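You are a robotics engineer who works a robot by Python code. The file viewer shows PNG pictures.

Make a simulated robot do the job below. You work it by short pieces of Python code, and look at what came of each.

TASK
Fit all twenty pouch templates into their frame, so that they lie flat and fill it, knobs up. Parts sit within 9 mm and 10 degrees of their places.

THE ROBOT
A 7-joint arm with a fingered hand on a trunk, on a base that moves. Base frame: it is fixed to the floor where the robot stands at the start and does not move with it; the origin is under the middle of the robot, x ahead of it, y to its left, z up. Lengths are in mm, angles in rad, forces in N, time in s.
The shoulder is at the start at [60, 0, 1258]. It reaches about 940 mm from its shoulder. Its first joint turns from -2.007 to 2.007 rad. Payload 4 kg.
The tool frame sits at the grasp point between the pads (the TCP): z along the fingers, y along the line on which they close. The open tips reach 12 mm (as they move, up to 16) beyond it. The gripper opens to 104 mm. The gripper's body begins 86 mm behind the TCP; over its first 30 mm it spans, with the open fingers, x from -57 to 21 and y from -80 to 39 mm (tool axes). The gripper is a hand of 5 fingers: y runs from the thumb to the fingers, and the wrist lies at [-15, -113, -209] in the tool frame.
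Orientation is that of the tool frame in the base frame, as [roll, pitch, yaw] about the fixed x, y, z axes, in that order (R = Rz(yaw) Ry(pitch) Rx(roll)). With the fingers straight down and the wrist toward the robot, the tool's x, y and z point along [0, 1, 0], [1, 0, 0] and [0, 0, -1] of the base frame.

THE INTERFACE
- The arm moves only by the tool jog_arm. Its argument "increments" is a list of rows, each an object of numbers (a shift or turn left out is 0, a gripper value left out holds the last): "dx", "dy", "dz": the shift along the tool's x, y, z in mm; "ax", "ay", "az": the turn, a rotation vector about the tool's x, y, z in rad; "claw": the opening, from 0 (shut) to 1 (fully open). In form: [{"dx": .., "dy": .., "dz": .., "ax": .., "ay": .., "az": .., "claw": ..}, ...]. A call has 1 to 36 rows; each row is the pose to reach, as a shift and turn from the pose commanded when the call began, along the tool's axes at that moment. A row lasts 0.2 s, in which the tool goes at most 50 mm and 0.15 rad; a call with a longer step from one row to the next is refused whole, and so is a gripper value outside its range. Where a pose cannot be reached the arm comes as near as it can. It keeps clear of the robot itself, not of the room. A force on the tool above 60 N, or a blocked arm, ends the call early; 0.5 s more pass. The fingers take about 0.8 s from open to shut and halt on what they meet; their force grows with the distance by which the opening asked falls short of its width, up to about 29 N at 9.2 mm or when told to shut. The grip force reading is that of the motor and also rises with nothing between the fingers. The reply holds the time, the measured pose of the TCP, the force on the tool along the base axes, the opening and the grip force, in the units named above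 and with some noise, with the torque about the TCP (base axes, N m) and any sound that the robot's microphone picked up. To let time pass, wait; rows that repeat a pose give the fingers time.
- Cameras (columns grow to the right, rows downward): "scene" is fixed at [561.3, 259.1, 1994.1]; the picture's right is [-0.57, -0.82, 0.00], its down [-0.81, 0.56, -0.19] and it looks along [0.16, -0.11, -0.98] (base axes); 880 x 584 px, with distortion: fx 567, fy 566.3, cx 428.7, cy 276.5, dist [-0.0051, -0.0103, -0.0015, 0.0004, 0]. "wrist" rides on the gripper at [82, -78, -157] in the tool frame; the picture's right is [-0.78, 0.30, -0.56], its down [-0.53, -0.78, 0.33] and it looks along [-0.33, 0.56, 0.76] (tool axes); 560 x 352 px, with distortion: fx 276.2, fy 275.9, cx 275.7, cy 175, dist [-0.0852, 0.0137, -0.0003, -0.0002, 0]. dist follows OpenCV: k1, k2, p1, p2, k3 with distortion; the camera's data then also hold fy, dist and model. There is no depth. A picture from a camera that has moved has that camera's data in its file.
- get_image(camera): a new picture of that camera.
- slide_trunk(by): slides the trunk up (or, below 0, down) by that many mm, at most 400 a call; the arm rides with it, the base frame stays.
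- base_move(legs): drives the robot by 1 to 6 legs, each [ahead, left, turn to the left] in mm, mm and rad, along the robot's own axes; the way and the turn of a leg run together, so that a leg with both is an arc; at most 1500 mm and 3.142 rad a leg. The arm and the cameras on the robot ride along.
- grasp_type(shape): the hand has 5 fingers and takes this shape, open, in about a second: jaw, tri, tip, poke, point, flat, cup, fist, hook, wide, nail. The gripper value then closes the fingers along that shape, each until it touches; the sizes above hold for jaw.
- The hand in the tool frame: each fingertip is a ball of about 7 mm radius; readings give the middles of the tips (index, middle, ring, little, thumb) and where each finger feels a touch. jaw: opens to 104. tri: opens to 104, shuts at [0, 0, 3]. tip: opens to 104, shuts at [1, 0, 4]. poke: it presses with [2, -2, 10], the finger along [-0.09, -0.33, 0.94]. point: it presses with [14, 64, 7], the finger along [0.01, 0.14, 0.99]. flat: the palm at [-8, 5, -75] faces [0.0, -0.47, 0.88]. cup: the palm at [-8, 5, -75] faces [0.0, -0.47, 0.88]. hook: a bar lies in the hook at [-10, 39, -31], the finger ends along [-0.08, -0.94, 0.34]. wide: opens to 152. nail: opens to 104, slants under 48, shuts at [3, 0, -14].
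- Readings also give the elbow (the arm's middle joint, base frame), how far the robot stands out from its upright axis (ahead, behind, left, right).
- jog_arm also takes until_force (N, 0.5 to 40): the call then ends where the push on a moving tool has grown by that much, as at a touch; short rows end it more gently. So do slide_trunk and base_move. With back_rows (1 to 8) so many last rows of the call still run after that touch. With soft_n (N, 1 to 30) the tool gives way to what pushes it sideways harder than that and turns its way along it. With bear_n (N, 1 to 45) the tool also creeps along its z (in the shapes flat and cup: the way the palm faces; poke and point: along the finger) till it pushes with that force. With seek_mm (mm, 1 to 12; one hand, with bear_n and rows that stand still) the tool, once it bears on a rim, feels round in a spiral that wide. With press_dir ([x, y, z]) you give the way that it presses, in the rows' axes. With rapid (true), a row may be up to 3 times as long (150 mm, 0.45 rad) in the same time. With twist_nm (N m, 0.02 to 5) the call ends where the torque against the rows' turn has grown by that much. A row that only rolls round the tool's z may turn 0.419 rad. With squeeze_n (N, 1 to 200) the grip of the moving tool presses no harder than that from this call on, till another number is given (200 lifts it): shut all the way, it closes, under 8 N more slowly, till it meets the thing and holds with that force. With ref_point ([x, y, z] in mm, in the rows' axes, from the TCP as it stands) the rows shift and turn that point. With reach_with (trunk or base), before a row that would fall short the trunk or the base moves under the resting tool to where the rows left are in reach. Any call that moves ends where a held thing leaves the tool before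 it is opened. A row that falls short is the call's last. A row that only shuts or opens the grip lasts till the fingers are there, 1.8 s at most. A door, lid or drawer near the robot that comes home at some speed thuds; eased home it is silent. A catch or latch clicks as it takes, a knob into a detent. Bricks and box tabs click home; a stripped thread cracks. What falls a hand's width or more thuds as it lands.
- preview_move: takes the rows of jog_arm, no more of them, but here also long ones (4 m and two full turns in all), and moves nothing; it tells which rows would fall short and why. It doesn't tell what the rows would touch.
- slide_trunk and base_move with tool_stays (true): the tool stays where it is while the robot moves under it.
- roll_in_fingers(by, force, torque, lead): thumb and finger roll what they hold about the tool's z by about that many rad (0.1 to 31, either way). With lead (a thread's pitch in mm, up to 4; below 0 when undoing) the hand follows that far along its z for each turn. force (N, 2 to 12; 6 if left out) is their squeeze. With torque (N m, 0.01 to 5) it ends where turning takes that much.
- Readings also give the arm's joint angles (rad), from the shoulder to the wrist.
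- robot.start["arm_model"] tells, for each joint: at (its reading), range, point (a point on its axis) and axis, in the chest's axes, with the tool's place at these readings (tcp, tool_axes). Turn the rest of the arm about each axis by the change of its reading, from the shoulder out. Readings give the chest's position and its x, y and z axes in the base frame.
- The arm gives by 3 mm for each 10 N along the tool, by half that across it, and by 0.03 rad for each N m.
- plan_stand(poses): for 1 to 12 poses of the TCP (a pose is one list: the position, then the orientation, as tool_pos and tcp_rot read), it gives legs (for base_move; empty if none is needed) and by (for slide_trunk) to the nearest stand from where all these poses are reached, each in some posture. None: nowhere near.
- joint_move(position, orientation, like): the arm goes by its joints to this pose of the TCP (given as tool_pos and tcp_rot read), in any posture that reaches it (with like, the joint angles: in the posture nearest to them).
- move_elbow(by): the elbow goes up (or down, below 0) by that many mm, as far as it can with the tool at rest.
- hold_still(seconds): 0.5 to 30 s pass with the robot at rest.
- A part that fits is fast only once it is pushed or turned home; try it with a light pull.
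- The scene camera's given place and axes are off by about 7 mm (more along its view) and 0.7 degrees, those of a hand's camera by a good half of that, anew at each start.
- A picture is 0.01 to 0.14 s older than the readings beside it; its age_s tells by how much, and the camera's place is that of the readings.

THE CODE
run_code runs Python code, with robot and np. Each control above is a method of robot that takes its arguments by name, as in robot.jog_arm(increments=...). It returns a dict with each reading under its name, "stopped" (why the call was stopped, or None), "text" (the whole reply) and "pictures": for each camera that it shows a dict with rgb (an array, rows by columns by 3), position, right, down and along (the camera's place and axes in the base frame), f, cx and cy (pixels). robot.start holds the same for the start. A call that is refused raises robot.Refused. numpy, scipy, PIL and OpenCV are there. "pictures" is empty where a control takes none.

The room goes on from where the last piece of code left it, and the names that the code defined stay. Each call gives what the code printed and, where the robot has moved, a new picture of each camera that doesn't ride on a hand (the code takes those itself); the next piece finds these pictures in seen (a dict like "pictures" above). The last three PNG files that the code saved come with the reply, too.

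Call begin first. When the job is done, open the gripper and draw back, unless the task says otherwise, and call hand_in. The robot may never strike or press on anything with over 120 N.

Request:
begin()

```text
The code runs in /workdir/runs/start0.
time: 0.0
tool_pos: [482.3, -70.0, 1090.6]
tcp_rot: [-3.141, -0.001, 1.572]
force: [0.5, -0.1, 0.1]
moment: [-0.03, 0.02, -0.02]
width: 103.6
finger_force: 0.1
shape: jaw
fingertips: [[5.7, 57.8, 2.3], [-11.4, 58.6, 3.9], [-27.9, 58.9, 0.1], [-43.4, 57.5, -19.0], [0.5, -58.2, 2.0]]
joint angles: [0.48, 0.356, 0.234, 2.187, -1.379, -0.091, 1.121]
elbow: [166.9, -54.9, 1587.5]
trunk travel left (down, up): [-838.0, 152.0]
robot x, y, heading: [-0.9, 2.0, 0.003]
stands out: [558.0, 276.0, 276.0, 276.0]
chest position: [1.7, 0.3, 1257.6]
chest axes: [[1.0, 0.0, -0.0011], [0.0, 1.0, -0.0003], [0.0011, 0.0003, 1.0]]
at 0 s; pictures: scene
```

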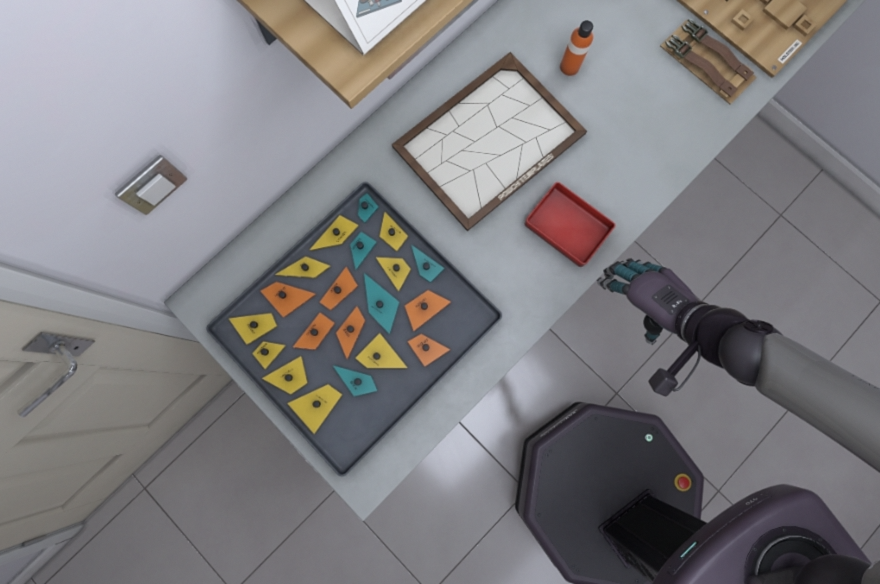

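```python
import time, cv2
from PIL import Image
print(robot.start.keys())
print(robot.start['arm_model'])
print({k:(v if k!='rgb' else v.shape) for k,v in robot.start['pictures']['scene'].items()})
r=robot.get_image(camera='wrist')
print(r['text'])
print({k:(v if k!='rgb' else v.shape) for k,v in r['pictures']['wrist'].items()})
Image.fromarray(r['pictures']['wrist']['rgb']).resize((1120,704),Image.LANCZOS).save('w.png')
s=robot.start['pictures']['scene']['rgb']
Image.fromarray(s[170:490,190:520]).resize((1320,1280),Image.LANCZOS).save('a.png')
Image.fromarray(s[40:240,380:600]).resize((1320,1200),Image.LANCZOS).save('b.png')
```

```text
dict_keys(['stopped', 'text', 'time', 'tool_pos', 'tcp_rot', 'force', 'moment', 'width', 'finger_force', 'shape', 'fingertips', 'joint angles', 'elbow', 'trunk travel left (down, up)', 'robot x, y, heading', 'stands out', 'chest position', 'chest axes', 'pictures', 'arm_model'])
{'at': [0.47962, 0.35605, 0.2337, 2.18707, -1.37898, -0.09128, 1.12102], 'range': [[-1.95477, 1.95477], [-0.31416, 2.70526], [-2.56563, 2.56563], [0.03491, 2.6529], [-2.86234, 2.86234], [-2.00713, 2.00713], [-3.00197, 3.00197]], 'point': [[58.8, -0.3, -99.8], [58.6, -0.4, 0.2], [91.0, -17.3, 98.6], [166.5, -56.8, 328.3], [230.3, -66.0, 236.7], [365.8, -85.6, 42.1], [408.1, -85.7, -13.7]], 'axis': [[0.0011, 0.0003, -1.0], [0.4615, 0.8871, 0.0008], [0.3082, -0.1611, 0.9376], [0.2563, 0.9632, 0.0813], [0.5695, -0.0825, -0.8179], [-0.7178, 0.4349, -0.5437], [0.6036, -0.0004, -0.7973]], 'slides': [False, False, False, False, False, False, False], 'tcp': [479.8, -70.7, -166.9], 'tool_axes': [[0.0003, 1.0, -0.0003], [1.0, -0.0003, 0.0023], [0.0023, -0.0003, -1.0]]}
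{'position': array([ 561.3,  259.1, 1994.1]), 'right': array([-0.5711, -0.8209,  0.    ]), 'down': array([-0.8058,  0.5606, -0.1909]), 'along': array([ 0.1567, -0.109 , -0.9816]), 'f': 567.0, 'cx': 428.7, 'cy': 276.5, 'fy': 566.3, 'dist': array([-0.0051, -0.0103, -0.0015,  0.0004,  0.    ]), 'model': 'radial', 'age_s': 0.041, 'rgb': (584, 880, 3)}
taken
{'position': array([ 404.2,   10.6, 1246.7]), 'right': array([ 0.2967, -0.7738,  0.5596]), 'down': array([-0.7756, -0.5371, -0.3315]), 'along': array([ 0.5571, -0.3357, -0.7596]), 'f': 276.2, 'cx': 275.7, 'cy': 175.0, 'fy': 275.9, 'dist': array([-0.0852,  0.0137, -0.0003, -0.0002,  0.    ]), 'model': 'radial', 'age_s': 0.03, 'rgb': (352, 560, 3)}
at 0 s; pictures: w.png, a.png, b.png
```

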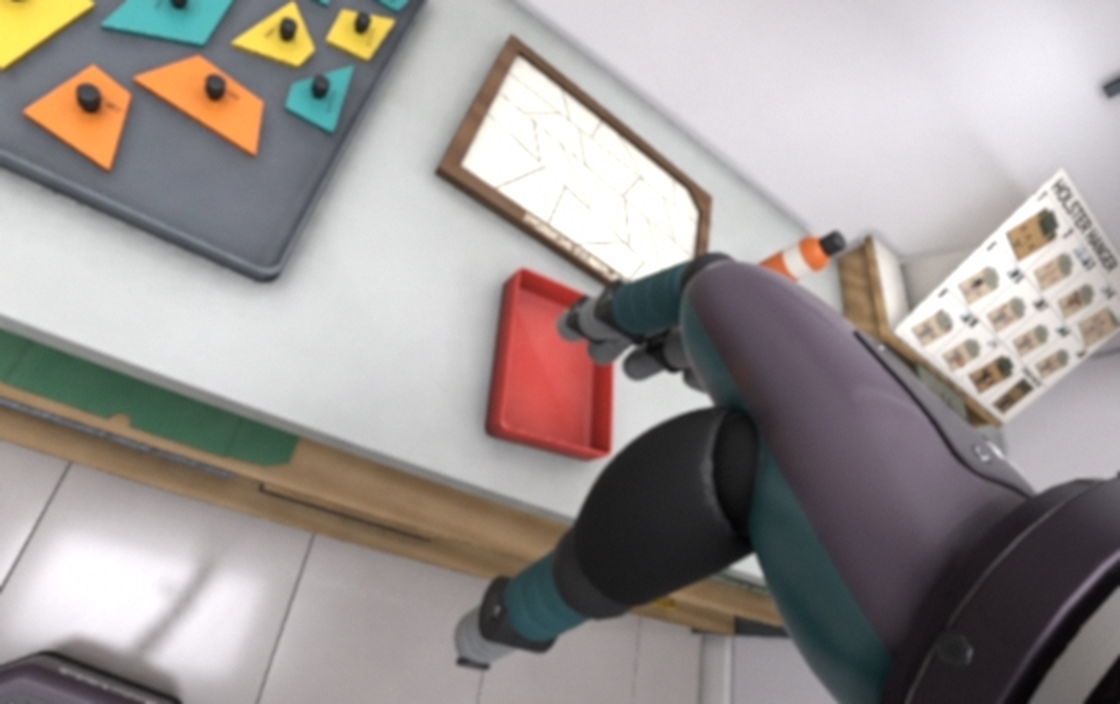

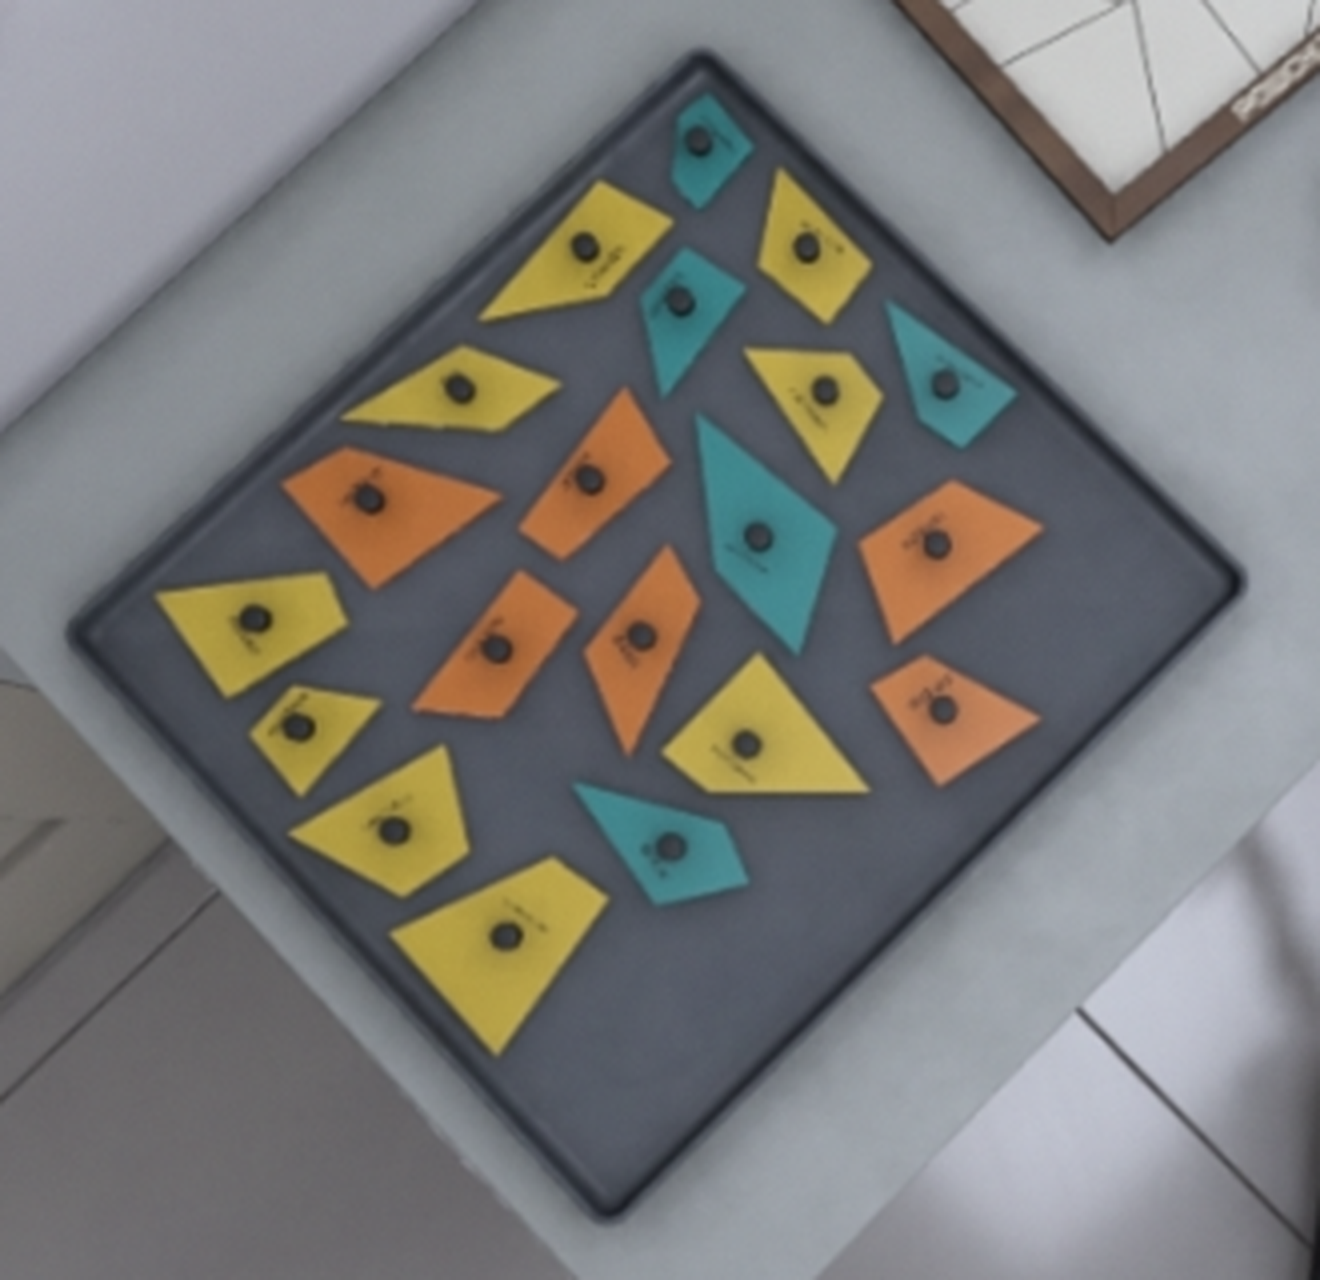

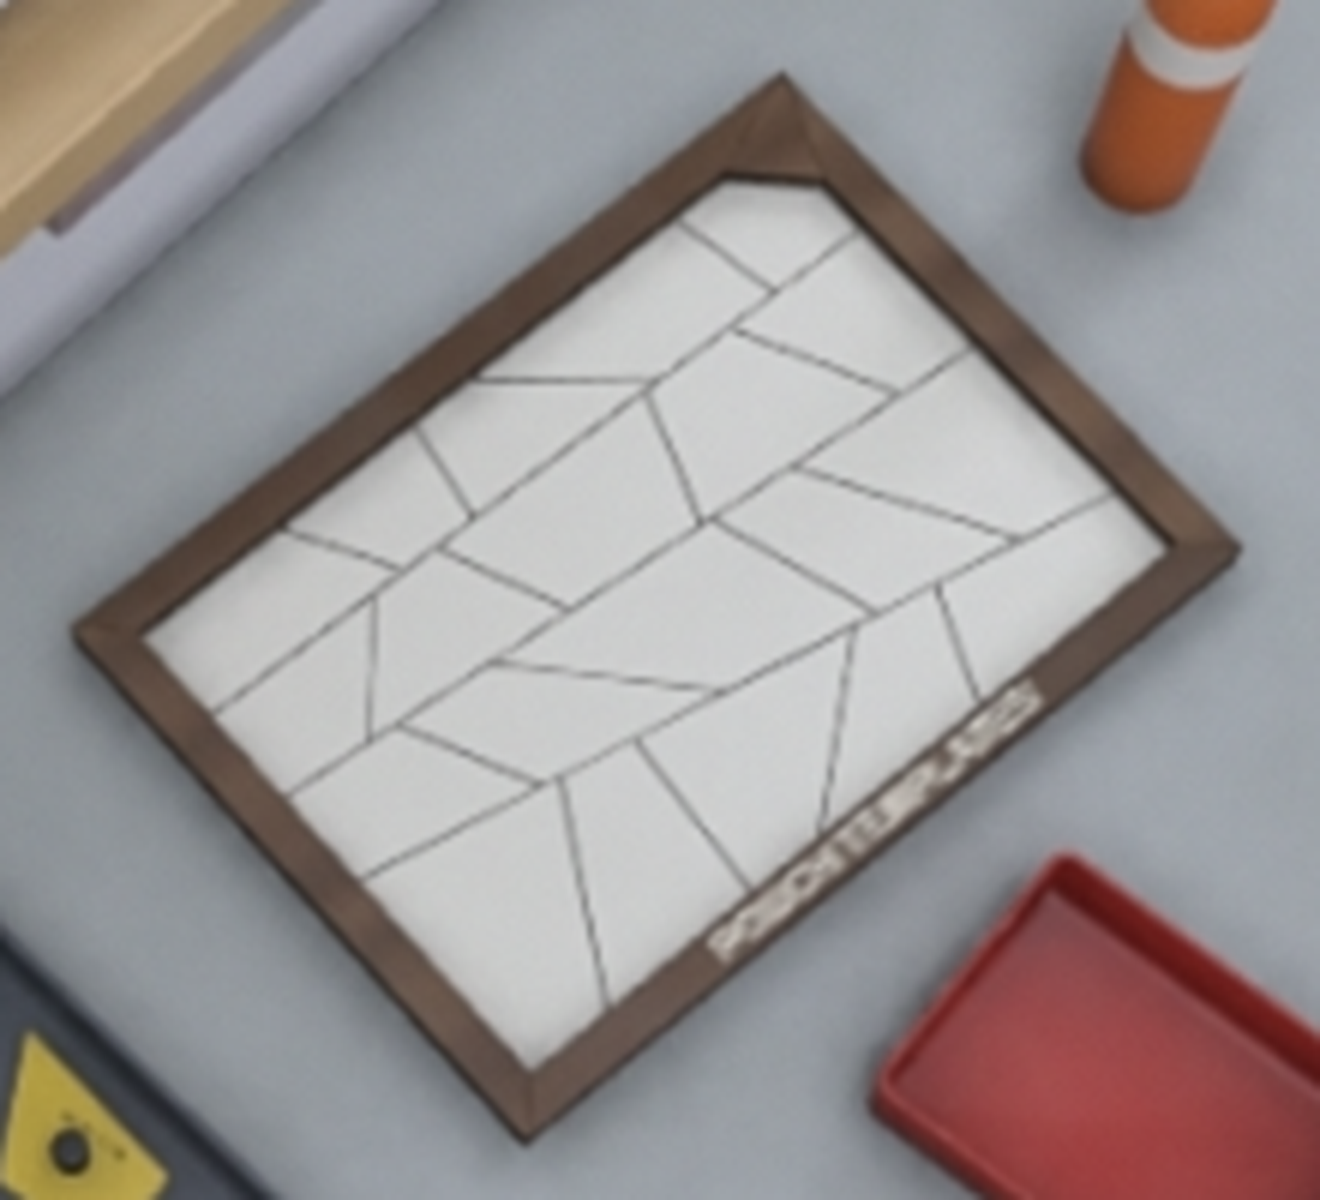

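```python
import pickle, os
from scipy.spatial.transform import Rotation as Rot
from scipy.optimize import least_squares
np.set_printoptions(precision=2,suppress=True,linewidth=160)
def camR(c): return np.array([c['right'],c['down'],c['along']]).T
def Kof(c): return np.array([[c['f'],0,c['cx']],[0,c['fy'],c['cy']],[0,0,1.]])
def rays(c,uv):
    uv=np.asarray(uv,float).reshape(-1,1,2)
    n=cv2.undistortPointsIter(uv,Kof(c),np.asarray(c['dist'],float),None,None,(cv2.TERM_CRITERIA_COUNT|cv2.TERM_CRITERIA_EPS,50,1e-9)).reshape(-1,2)
    d=np.c_[n,np.ones(len(n))]@camR(c).T
    return d/np.linalg.norm(d,axis=1)[:,None]
def back(c,uv,z):
    d=rays(c,uv); p=np.asarray(c['position'])
    return p+d*((z-p[2])/d[:,2])[:,None]
def proj(c,P):
    P=np.asarray(P,float); sh=P.shape[:-1]
    q=(P.reshape(-1,3)-c['position'])@camR(c)
    x=q[:,0]/q[:,2]; y=q[:,1]/q[:,2]; r2=x*x+y*y
    k1,k2,p1,p2,k3=c['dist']
    f=1+k1*r2+k2*r2*r2+k3*r2**3
    xd=x*f+2*p1*x*y+p2*(r2+2*x*x); yd=y*f+p1*(r2+2*y*y)+2*p2*x*y
    return np.c_[xd*c['f']+c['cx'],yd*c['fy']+c['cy']].reshape(*sh,2)
def tri(cs,uvs):
    A=np.zeros((3,3));b=np.zeros(3)
    for c,uv in zip(cs,uvs):
        d=rays(c,uv)[0];M=np.eye(3)-np.outer(d,d);A+=M;b+=M@c['position']
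    return np.linalg.solve(A,b)
def grab(cam,n=1):
    ps=[robot.get_image(camera=cam)['pictures'][cam] for i in range(n)]
    c=dict(ps[-1]); c['rgb']=np.mean([p['rgb'].astype(np.float32) for p in ps],0)
    c['all']=[{k:v for k,v in p.items() if k!='rgb'} for p in ps]
    return c
def save(img,name,s=1):
    im=Image.fromarray(np.clip(img,0,255).astype(np.uint8))
    if s!=1: im=im.resize((int(im.width*s),int(im.height*s)),Image.BICUBIC)
    im.save(name)
t=time.time()
S0=grab('scene',8); W0=grab('wrist',3); print(time.time()-t)
print(W0['all'])
r=robot.get_image(camera='wrist'); print(r.keys())
for a,b in [((380+525/6,40+1142/6),(438/2,172/2)),((380+73/6,40+632/6),(513/2,35/2)),((190+943/4,170+709/4),(88/2,95/2)),((190+937/4,170+544/4),(215/2,84/2)),((190+945/4,170+384/4),(320/2,83/2))]:
    print(tri([S0,W0],[a,b]))
print(np.std(S0['rgb'][300:320,470:490]-robot.start['pictures']['scene']['rgb'][300:320,470:490]))
```

```text
9.473681926727295
[{'position': array([ 404.2,   10.6, 1246.7]), 'right': array([ 0.3 , -0.77,  0.56]), 'down': array([-0.78, -0.54, -0.33]), 'along': array([ 0.56, -0.34, -0.76]), 'f': 276.2, 'cx': 275.7, 'cy': 175.0, 'fy': 275.9, 'dist': array([-0.09,  0.01, -0.  , -0.  ,  0.  ]), 'model': 'radial', 'age_s': 0.03}, {'position': array([ 404.2,   10.6, 1246.7]), 'right': array([ 0.3 , -0.77,  0.56]), 'down': array([-0.78, -0.54, -0.33]), 'along': array([ 0.56, -0.34, -0.76]), 'f': 276.2, 'cx': 275.7, 'cy': 175.0, 'fy': 275.9, 'dist': array([-0.09,  0.01, -0.  , -0.  ,  0.  ]), 'model': 'radial', 'age_s': 0.03}, {'position': array([ 404.2,   10.6, 1246.7]), 'right': array([ 0.3 , -0.77,  0.56]), 'down': array([-0.78, -0.54, -0.33]), 'along': array([ 0.56, -0.34, -0.76]), 'f': 276.2, 'cx': 275.7, 'cy': 175.0, 'fy': 275.9, 'dist': array([-0.09,  0.01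, -0.  , -0.  ,  0.  ]), 'model': 'radial', 'age_s': 0.03}]
dict_keys(['stopped', 'text', 'taken', 'pictures'])
[775.8   11.74 865.19]
[1016.93   34.32  871.85]
[626.88 220.42 882.76]
[695.11 176.61 882.87]
[759.05 127.48 883.42]
0.8283228
at 0 s; pictures: none, as the robot has not moved
```

```python
def ortho(c,x0,x1,y0,y1,z,s=1.,img=None,interp=cv2.INTER_CUBIC):
    # picture: up = +x, left = +y ; pixel (col,row) -> y=y1-col/s, x=x1-row/s
    rows=np.arange(int(round((x1-x0)*s))); cols=np.arange(int(round((y1-y0)*s)))
    X,Y=np.meshgrid(x1-rows/s,y1-cols/s,indexing='ij')
    P=np.stack([X,Y,np.full_like(X,z)],-1)
    uv=proj(c,P).astype(np.float32)
    q=(P-c['position'])@camR(c)
    bad=(q[...,2]<1)|(np.hypot(q[...,0],q[...,1])>1.6*q[...,2])
    uv[bad]=-100
    return cv2.remap((c['rgb'] if img is None else img).astype(np.float32),uv[...,0],uv[...,1],interp)
def grid(o,x0,x1,y0,y1,s,step=100):
    o=np.ascontiguousarray(np.clip(o,0,255).astype(np.uint8))
    for x in np.arange(np.ceil(x0/step)*step,x1,step):
        r=int((x1-x)*s); cv2.line(o,(0,r),(o.shape[1],r),(0,255,0),1); cv2.putText(o,str(int(x)),(2,r-2),0,0.45,(255,255,255),1)
    for y in np.arange(np.ceil(y0/step)*step,y1,step):
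        c=int((y1-y)*s); cv2.line(o,(c,0),(c,o.shape[0]),(0,255,0),1); cv2.putText(o,str(int(y)),(c+2,12),0,0.45,(255,255,255),1)
    return o
save(grid(ortho(S0,300,1300,-600,800,865,1),300,1300,-600,800,1),'a.png')
print(tri([S0,W0],[(352,106),(870/2,238/2)]),tri([S0,W0],[(352,106),(840/2,255/2)]))
print(tri([S0,W0],[(586,26),(835/2,241/2)]))
```

```text
[ 819.66  -40.08 1179.76] [ 822.83  -41.69 1162.84]
[ 956.29 -392.03  994.71]
at 0 s; pictures: a.png
```

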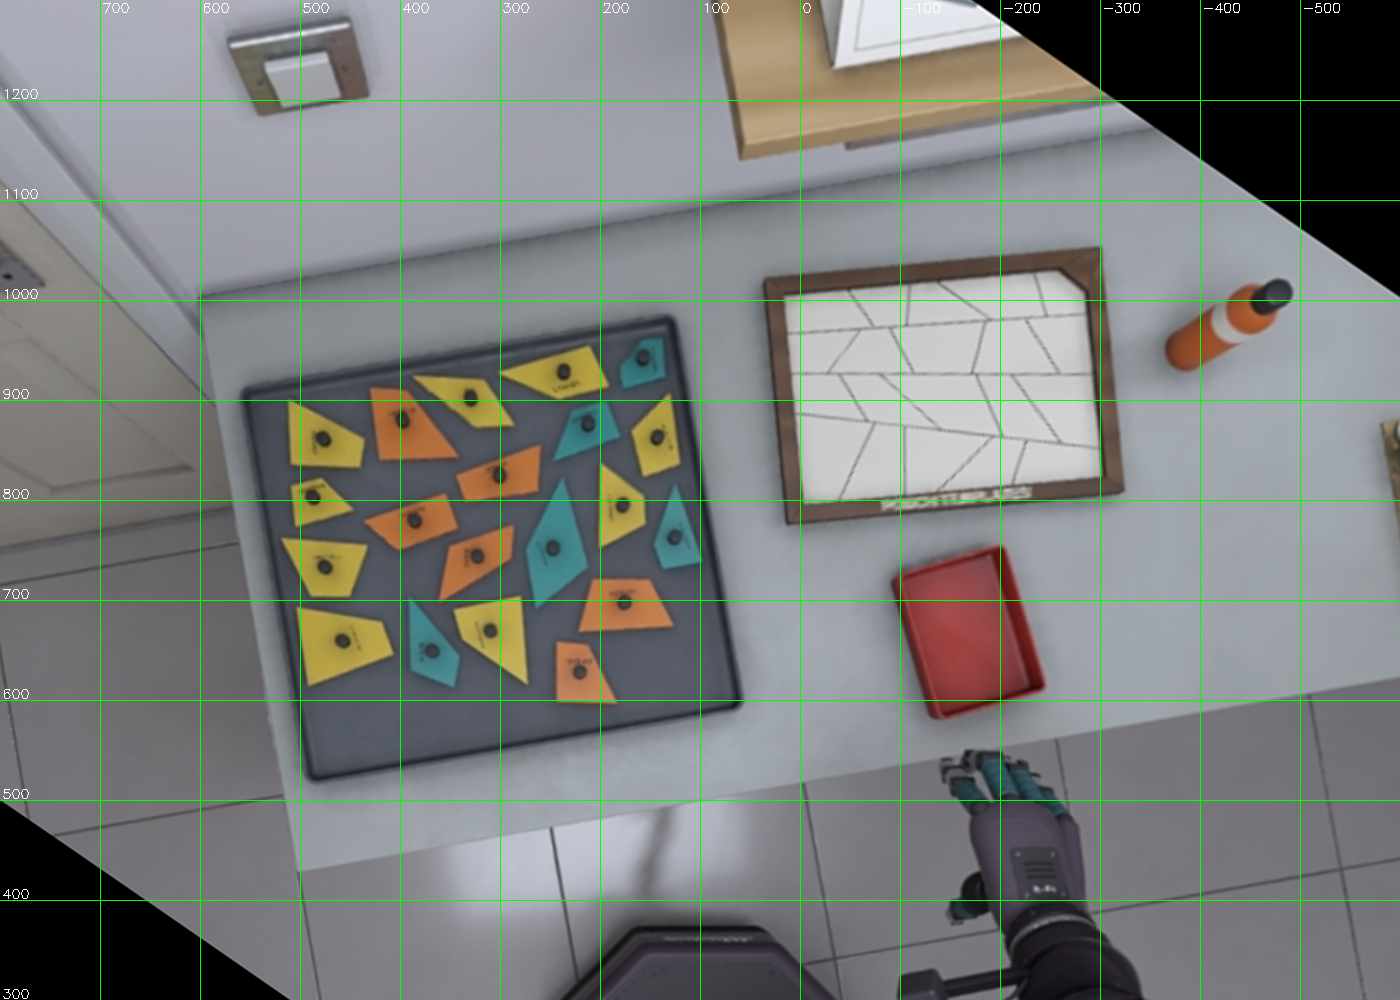

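```python
ST={'r':robot.start}
LOG=[]
def upd(r):
    ST['r']=r; LOG.append({k:v for k,v in r.items() if k!='pictures'}); return r
def pose(r=None):
    r=r or ST['r']
    return np.array(r['tool_pos'],float),Rot.from_euler('xyz',r['tcp_rot']).as_matrix()
def Rdown(yaw):  # yaw=0: wrist toward the robot (tool y along base +x)
    return Rot.from_euler('z',yaw).as_matrix()@np.array([[0,1,0],[1,0,0],[0,0,-1.]]).T
def yaw_of(R): return np.arctan2(R[1,1],R[0,1])
def brief(r=None):
    r=r or ST['r']; p,R=pose(r)
    print('t',r['time'],'p',p,'yaw %.2f'%np.degrees(yaw_of(R)),'zax',np.round(R[:,2]*1000,1),'F',r['force'],'w',r['width'],'ff',r['finger_force'],'stop',r['stopped'])
for sh in ['tip','tri','nail']:
    r=upd(robot.grasp_type(shape=sh)); print(sh,r['fingertips'],r['width'])
    for c in [0.4,0.25,0.13]:
        r=upd(robot.jog_arm(increments=[{'claw':c}]*2)); print(c,r['fingertips'],r['width'],r['finger_force'])
    w=grab('wrist'); save(w['rgb'],sh+'.png',2)
print(r['text']); print(r['pictures'].keys())
```

```text
tip [[0.9, 58.1, 3.2], [-8.9, -4.4, -42.0], [-24.7, -8.0, -49.5], [-36.5, -9.0, -55.5], [0.5, -58.2, 2.0]] 102.8
0.4 [[0.1, 26.9, 3.7], [-9.1, -3.6, -46.5], [-24.4, -7.2, -55.4], [-36.5, -8.5, -62.1], [0.0, -29.8, 3.0]] 38.9 0.0
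0.25 [[0.0, 19.3, 3.6], [-9.1, -3.6, -46.5], [-24.4, -7.2, -55.4], [-36.2, -7.6, -61.2], [-0.2, -21.2, 1.7]] 24.3 0.1
0.13 [[-0.3, 12.6, 4.4], [-9.1, -3.6, -46.5], [-24.4, -7.2, -55.4], [-37.2, -7.7, -63.4], [-0.2, -13.5, 3.5]] 11.3 0.0
tri [[6.8, 57.6, 3.3], [-8.8, 52.7, 4.4], [-24.4, -7.2, -55.4], [-36.2, -7.8, -61.8], [0.1, -58.0, 0.3]] 91.2
0.4 [[8.5, 27.4, 3.5], [-8.3, 28.4, 4.0], [-25.0, -7.2, -54.9], [-36.1, -8.0, -62.2], [-0.5, -29.1, 3.2]] 41.3 0.0
0.25 [[9.0, 20.3, 3.3], [-7.7, 20.4, 4.2], [-25.0, -7.2, -54.9], [-36.8, -8.0, -61.9], [0.0, -20.8, 3.0]] 24.3 0.1
0.13 [[8.2, 13.4, 3.9], [-8.0, 13.3, 3.8], [-25.0, -7.2, -54.9], [-36.0, -7.8, -62.2], [0.2, -14.6, 2.6]] 12.3 0.1
nail [[0.9, 56.0, 3.4], [-9.1, -4.8, -43.3], [-25.0, -7.2, -54.9], [-36.0, -7.8, -62.2], [-0.1, -58.6, 2.4]] 96.5
0.4 [[0.6, 28.5, -12.2], [-9.0, -3.1, -47.0], [-25.0, -7.2, -54.9], [-36.0, -7.8, -62.2], [1.7, -29.1, -14.9]] 41.7 0.1
0.25 [[2.2, 19.9, -13.4], [-8.5, -3.7, -46.7], [-25.0, -7.2, -54.9], [-36.0, -7.8, -62.2], [1.8, -21.1, -14.7]] 26.2 0.1
0.13 [[3.1, 13.7, -13.1], [-8.5, -3.7, -46.7], [-25.0, -7.2, -54.9], [-36.0, -7.8, -62.2], [3.7, -15.6, -15.5]] 12.9 0.1
time: 17.5
tool_pos: [481.2, -70.8, 1091.1]
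tcp_rot: [-3.141, 0.001, 1.572]
force: [-0.4, -1.1, 0.1]
mean force: [-0.05, -0.27, 0.24]
moment: [0.01, 0.03, 0.0]
width: 12.9
finger_force: 0.1
shape: nail
fingertips: [[3.1, 13.7, -13.1], [-8.5, -3.7, -46.7], [-25.0, -7.2, -54.9], [-36.0, -7.8, -62.2], [3.7, -15.6, -15.5]]
joint angles: [0.496, 0.353, 0.248, 2.189, -1.408, -0.087, 1.147]
elbow: [166.0, -58.6, 1588.2]
joints allow a turn about the tool's z of: [0.0, 0.0]
trunk travel left (down, up): [-838.0, 152.0]
robot x, y, heading: [-0.9, 2.0, 0.003]
stands out: [538.0, 276.0, 276.0, 276.0]
chest position: [1.6, 0.3, 1257.6]
chest axes: [[1.0, 0.0, -0.0011], [0.0, 1.0, -0.0003], [0.0011, 0.0003, 1.0]]
dict_keys([])
at 18 s; pictures: scene, tip.png, tri.png, nail.png
```

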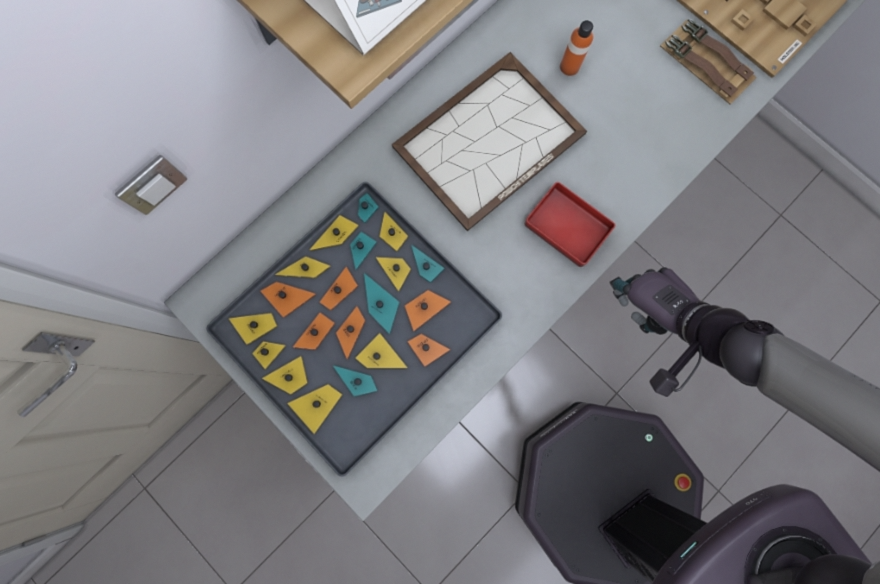

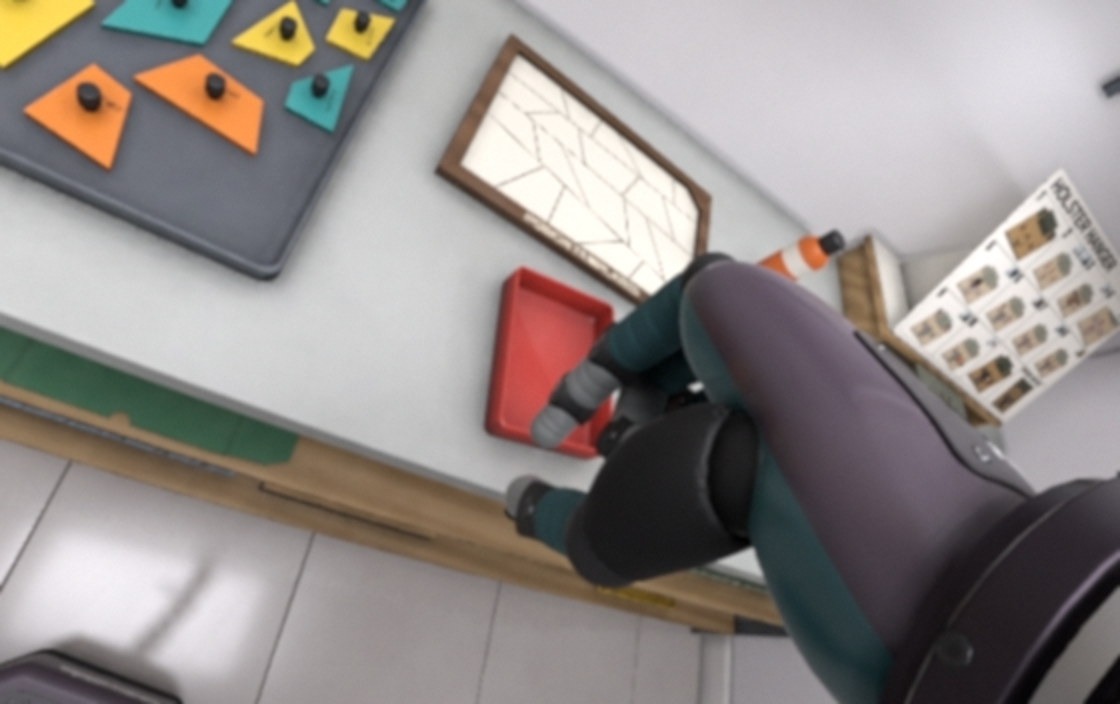

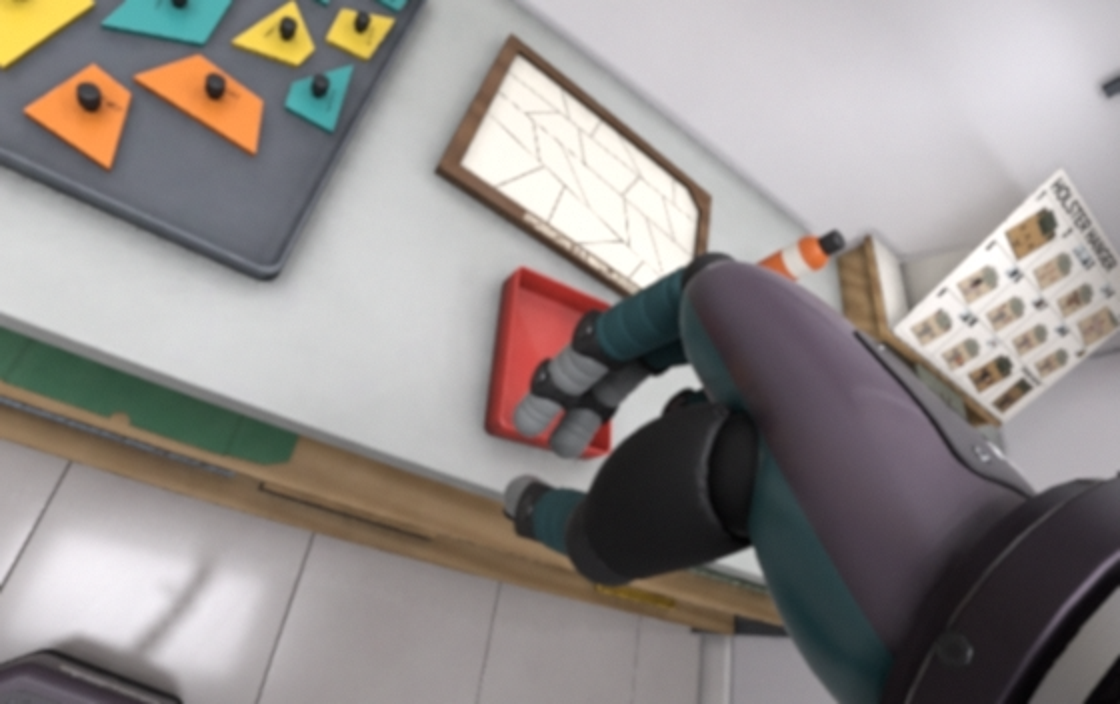

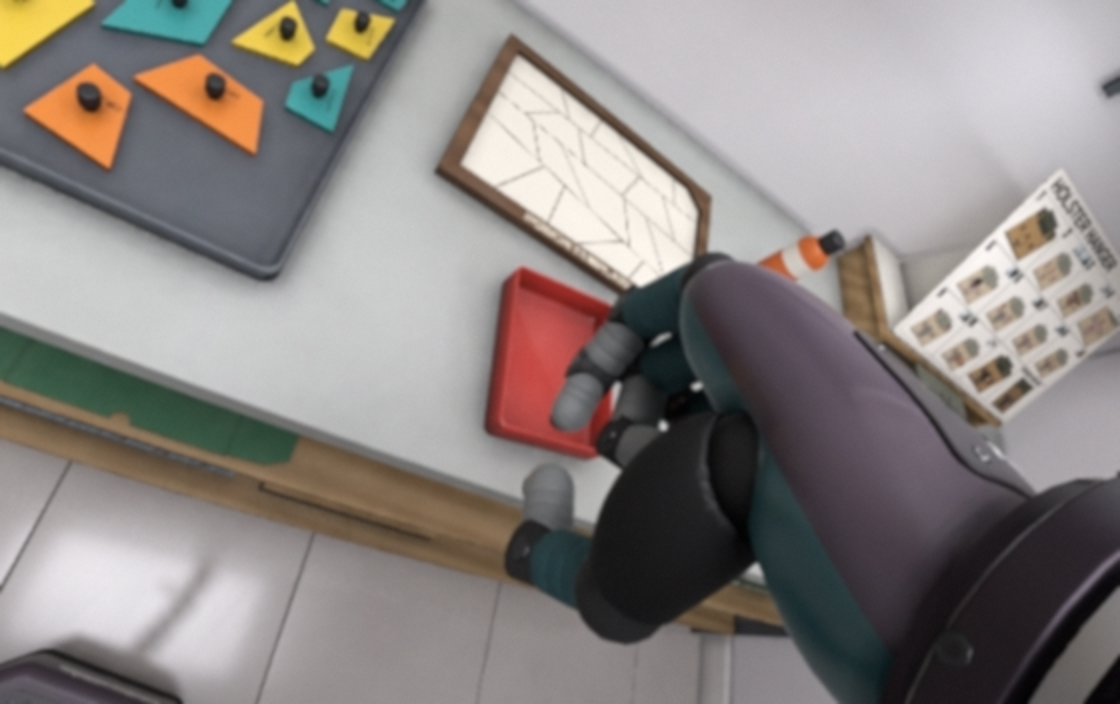

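```python
def rows_to(p1,R1,p0=None,R0=None,vmax=35.,wmax=0.12,claw=None,ease=True,nmin=1):
    if p0 is None: p0,R0=pose()
    d=R0.T@(np.asarray(p1,float)-p0); a=Rot.from_matrix(R0.T@R1).as_rotvec()
    n=max(np.linalg.norm(d)/vmax,np.linalg.norm(a)/wmax)
    if ease and n>1.5:
        N=int(np.ceil(n))+2
        v=np.ones(N); v[0]=v[-1]=0.35
        if N>4: v[1]=v[-2]=0.75
        ts=np.cumsum(v)/v.sum()
    else:
        N=max(nmin,int(np.ceil(n))); ts=np.arange(1,N+1)/N
    rows=[]
    for t in ts:
        row=dict(zip(['dx','dy','dz','ax','ay','az'],map(float,np.r_[d*t,a*t])))
        if claw is not None: row['claw']=claw
        rows.append(row)
    return rows
def goto(p1,R1=None,check=True,**kw):
    jk={k:kw.pop(k) for k in list(kw) if k in('until_force','squeeze_n','reach_with','soft_n','bear_n')}
    if R1 is None: R1=pose()[1]
    rows=rows_to(p1,R1,**kw)
    assert len(rows)<=36,len(rows)
    r=upd(robot.jog_arm(increments=rows,**jk))
    p,R=pose(); e=np.linalg.norm(p-p1); ea=Rot.from_matrix(R.T@R1).magnitude()
    if check and (r['stopped'] or e>4 or ea>0.03):
        print(r['text']); raise RuntimeError('goto off %.1f %.3f'%(e,ea))
    return r
upd(robot.grasp_type(shape='tip'))
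p,R=pose()
R1=Rot.from_euler('y',-0.5).as_matrix()@Rdown(0.5)
print(robot.preview_move(increments=rows_to([560,60,1150],R1))['text'])
goto([560,60,1150],R1,claw=0.3); brief()
W1=grab('wrist',2); save(W1['rgb'],'w.png',2)
```

```text
every row is in reach
fingertips at the last pose, as now bent (base frame): [[605.0, 88.0, 1173.0], [538.0, 50.0, 1191.0], [538.0, 35.0, 1201.0], [539.0, 25.0, 1209.0], [514.0, 33.0, 1124.0]]
t 20.9 p [ 559.5   61.3 1149.1] yaw 31.85 zax [ 481.8   -3.1 -876.3] F [0.3, 0.2, -0.5] w 32.1 ff 0.0 stop None
at 21 s; pictures: scene, w.png
```

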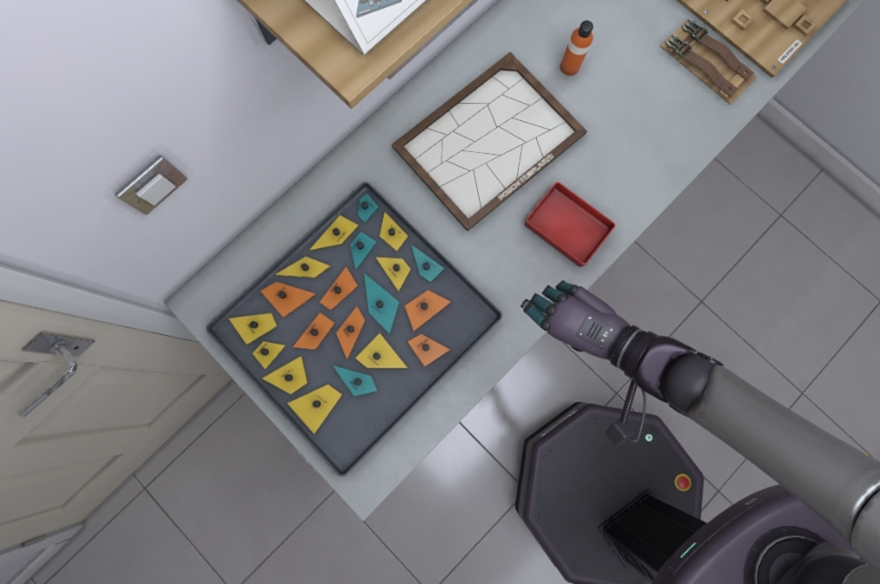

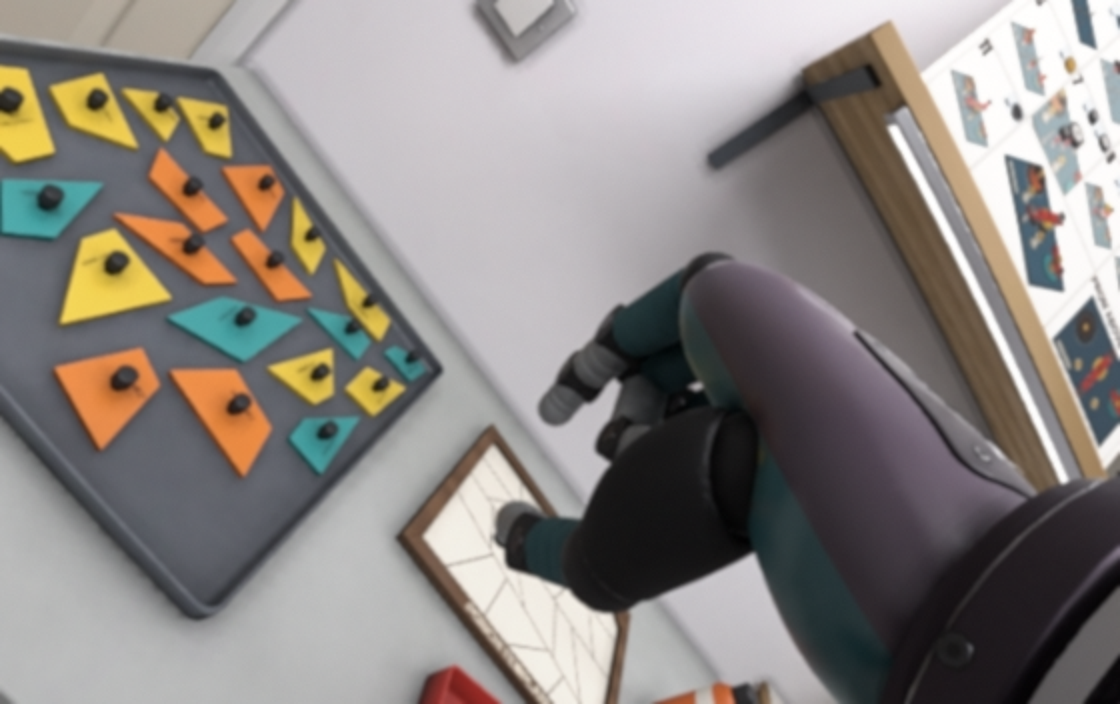

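```python
print('shelf',tri([S0,W1],[(352,106),(872/2,35/2)]),tri([S0,W1],[(350,103),(889/2,20/2)]))
print('frame',tri([S0,W1],[(380+525/6,40+1142/6),(398/2,538/2)]),tri([S0,W1],[(380+73/6,40+632/6),(492/2,425/2)]))
AM=robot.start['arm_model']
_pt=np.array(AM['point']);_ax=np.array(AM['axis']);_ax/=np.linalg.norm(_ax,axis=1)[:,None];_at=np.array(AM['at']);_rng=np.array(AM['range'])
_R0=np.array(AM['tool_axes']).T; _u,_,_v=np.linalg.svd(_R0); _R0=_u@_v
def rodr(a,t):
    K=np.array([[0,-a[2],a[1]],[a[2],0,-a[0]],[-a[1],a[0],0]]); return np.eye(3)+np.sin(t)*K+(1-np.cos(t))*K@K
def fk(q,full=False):
    R=np.eye(3);t=np.zeros(3);pts=[];axs=[]
    for i in range(7):
        pts.append(R@_pt[i]+t);axs.append(R@_ax[i])
        Ri=rodr(_ax[i],q[i]-_at[i]); t=t+R@(_pt[i]-Ri@_pt[i]); R=R@Ri
    p=R@np.array(AM['tcp'])+t
    return (p,R@_R0,np.array(pts),np.array(axs)) if full else (p,R@_R0)
r=ST['r']; p,R,pts,axs=fk(r['joint angles'],True); print(p+r['chest position'],r['tool_pos'],r['joint angles']); print(pts)
print(np.linalg.norm(_pt[3]-_pt[1]),np.linalg.norm(_pt[5]-_pt[3]), _R0.T@(_pt[5]-AM['tcp']),_R0.T@(_pt[6]-AM['tcp']),_R0.T@_ax[6])
```

```text
shelf [ 867.34  152.49 1400.32] [ 864.6   154.54 1414.01]
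frame [776.03  12.2  862.36] [1017.47   35.23  869.03]
[ 559.02   60.14 1150.57] [559.5, 61.3, 1149.1] [-0.094, 0.377, -0.131, 2.199, -0.606, -0.62, 0.133]
[[ 58.8   -0.3  -99.8 ]
 [ 58.65  -0.44   0.2 ]
 [ 97.05   3.2   97.82]
 [186.58  11.56 325.72]
 [246.85   5.42 231.51]
 [374.87  -7.71  31.38]
 [434.37  12.26   0.34]]
349.96139787125094 349.94338113472014 [ -15.   -113.51 -209.26] [ -15.07  -71.34 -153.36] [0.  0.6 0.8]
at 21 s; pictures: none, as the robot has not moved
```

```python
for z in [100,200,300,400]:
    print(z,back(S0,[(525,440),(582,404),(600,527),(647,490)],z).round(0).tolist())
for z in [1100,1200,1300]:
    print(z,back(S0,[(690,533),(740,497),(662,570)],z).round(0).tolist())
save(S0['rgb'][380:584,500:880],'a.png',3)
R1=Rot.from_euler('y',-0.35).as_matrix()@Rdown(0.3)
goto([400,-60,1050],Rdown(0.3))
print(robot.preview_move(increments=rows_to([400,-60,850],Rdown(0.3)))['text'])
W2=grab('wrist',1); save(W2['rgb'],'w.png',2); brief()
```

```text
100 [[244.0, 101.0, 100.0], [229.0, -119.0, 100.0], [-104.0, 66.0, 100.0], [-102.0, -125.0, 100.0]]
200 [[261.0, 110.0, 200.0], [247.0, -99.0, 200.0], [-69.0, 76.0, 200.0], [-67.0, -105.0, 200.0]]
300 [[278.0, 118.0, 300.0], [264.0, -79.0, 300.0], [-33.0, 86.0, 300.0], [-32.0, -84.0, 300.0]]
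400 [[295.0, 126.0, 400.0], [282.0, -59.0, 400.0], [2.0, 97.0, 400.0], [3.0, -64.0, 400.0]]
1100 [[164.0, 64.0, 1100.0], [160.0, -30.0, 1100.0], [148.0, 130.0, 1100.0]]
1200 [[208.0, 86.0, 1200.0], [205.0, 2.0, 1200.0], [194.0, 145.0, 1200.0]]
1300 [[253.0, 107.0, 1300.0], [250.0, 34.0, 1300.0], [240.0, 159.0, 1300.0]]
every row is in reach
fingertips at the last pose, as now bent (base frame): [[423.0, -52.0, 845.0], [401.0, -68.0, 896.0], [403.0, -84.0, 904.0], [405.0, -95.0, 911.0], [379.0, -66.0, 846.0]]
t 23.3 p [ 398.5  -62.4 1051.7] yaw 17.20 zax [   -2.1     1.4 -1000. ] F [0.3, 0.4, -0.8] w 32.1 ff 0.0 stop None
at 23 s; pictures: scene, a.png, w.png
```

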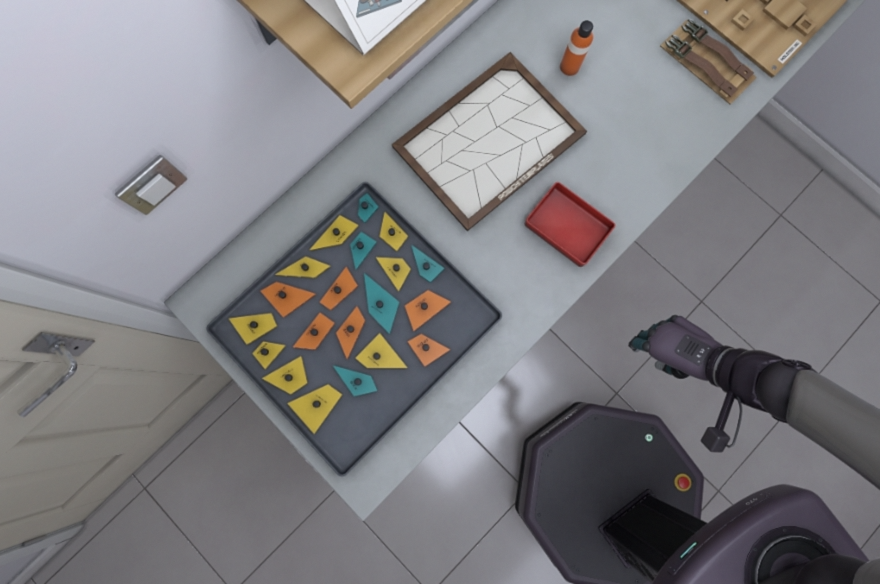

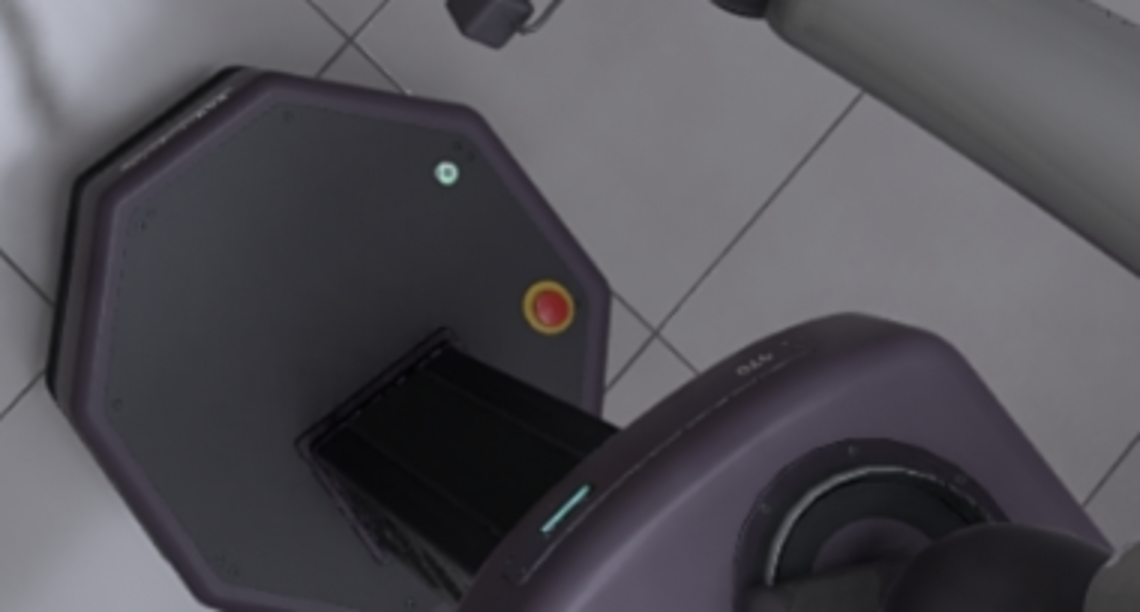

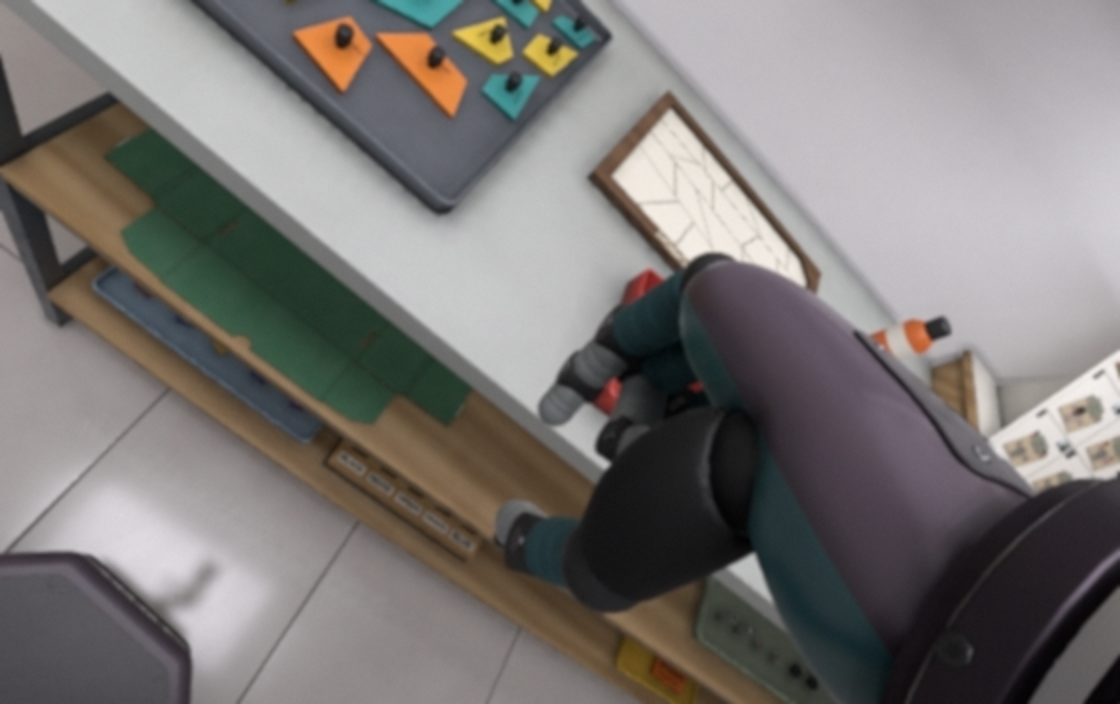

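```python
def plane(c,a,b):
    d=rays(c,[a,b]); n=np.cross(d[0],d[1]); n/=np.linalg.norm(n); return n,n@c['position']
TH=np.radians(9.9); NU=np.array([np.cos(TH),np.sin(TH),0]); NV=np.array([-np.sin(TH),np.cos(TH),0])
for nm,a,b in [('low',((25,150),(320,342)),((0,218),(345,316))),('mid',((0,87),(385,352)),((0,195),(345,300))),('top',((15,0),(300,232)),((0,156),(285,257)))]:
    for z in ([100,200,300] if nm=='low' else [400,500,600] if nm=='mid' else [840,865]):
        print(nm,z,(back(W2,a,z)@NU).round(0),(back(W0,b,z)@NU).round(0))
print('leg foot',back(W2,[(30,163)],0),back(W2,[(30,163)],0)@NU)
print(back(S0,[(365,519),(760,113)],865)@NU)
```

```text
low 100 [538. 567.] [538. 519.]
low 200 [516. 542.] [526. 508.]
low 300 [494. 518.] [514. 498.]
mid 400 [559. 594.] [552. 548.]
mid 500 [526. 557.] [534. 531.]
mid 600 [493. 520.] [516. 513.]
top 840 [520. 521.] [516. 516.]
top 865 [505. 506.] [509. 509.]
leg foot [[459.09 470.71   0.  ]] [533.19]
[507.55 505.95]
at 23 s; pictures: none, as the robot has not moved
```

```python
def uv2xy(u,v,z=0): return NU*u+NV*v+np.array([0,0,z])
def base_uv():
    x,y,h=ST['r']['robot x, y, heading']; p=np.array([x,y,0]); return p@NU,p@NV,h
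def base_to(u,v,h=TH,**kw):
    x,y,h0=ST['r']['robot x, y, heading']; d=uv2xy(u,v)[:2]-[x,y]
    a=d[0]*np.cos(h0)+d[1]*np.sin(h0); l=-d[0]*np.sin(h0)+d[1]*np.cos(h0)
    dh=h-h0
    # an arc: undo half of the turn
    c,s=np.cos(-dh/2),np.sin(-dh/2); a,l=c*a-s*l,s*a+c*l
    r=upd(robot.base_move(legs=[[float(a),float(l),float(dh)]],**kw))
    if r['stopped']: print(r['text']); raise RuntimeError('base stopped')
    return r
goto([420,-20,1060],Rdown(0))
r=upd(robot.base_move(legs=[[0,0,float(TH-0.003)]])); print(base_uv())
base_to(100,-280); print(base_uv())
r=base_to(190,-280); print(base_uv()); print(r['text'])
W=grab('wrist'); save(W['rgb'],'w.png',2)
```

```text
(np.float64(-2.9302352135127765), np.float64(-0.5037078453724271), 0.176)
(np.float64(101.87944833181244), np.float64(-279.9852103372704), 0.167)
(np.float64(188.16154506647493), np.float64(-281.7458304184765), 0.165)
time: 29.8
tool_pos: [653.3, -191.3, 1058.4]
tcp_rot: [-3.138, -0.001, 1.742]
force: [-0.7, 0.1, 0.6]
moment: [-0.01, 0.0, 0.02]
width: 32.1
finger_force: 0.1
shape: tip
fingertips: [[0.7, 21.8, 4.4], [-8.5, -3.7, -46.7], [-25.0, -7.2, -54.9], [-36.0, -7.8, -62.2], [0.1, -23.7, 3.2]]
joint angles: [-0.082, 0.328, -0.239, 2.412, -0.59, -0.276, 0.499]
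elbow: [403.7, -203.6, 1588.1]
trunk travel left (down, up): [-838.0, 152.0]
robot x, y, heading: [233.8, -245.2, 0.165]
stands out: [469.0, 276.0, 276.0, 276.0]
chest position: [237.1, -243.2, 1258.5]
chest axes: [[0.9859, 0.1675, -0.0013], [-0.1675, 0.9859, -0.0006], [0.0012, 0.0008, 1.0]]
at 30 s; pictures: scene, w.png
```

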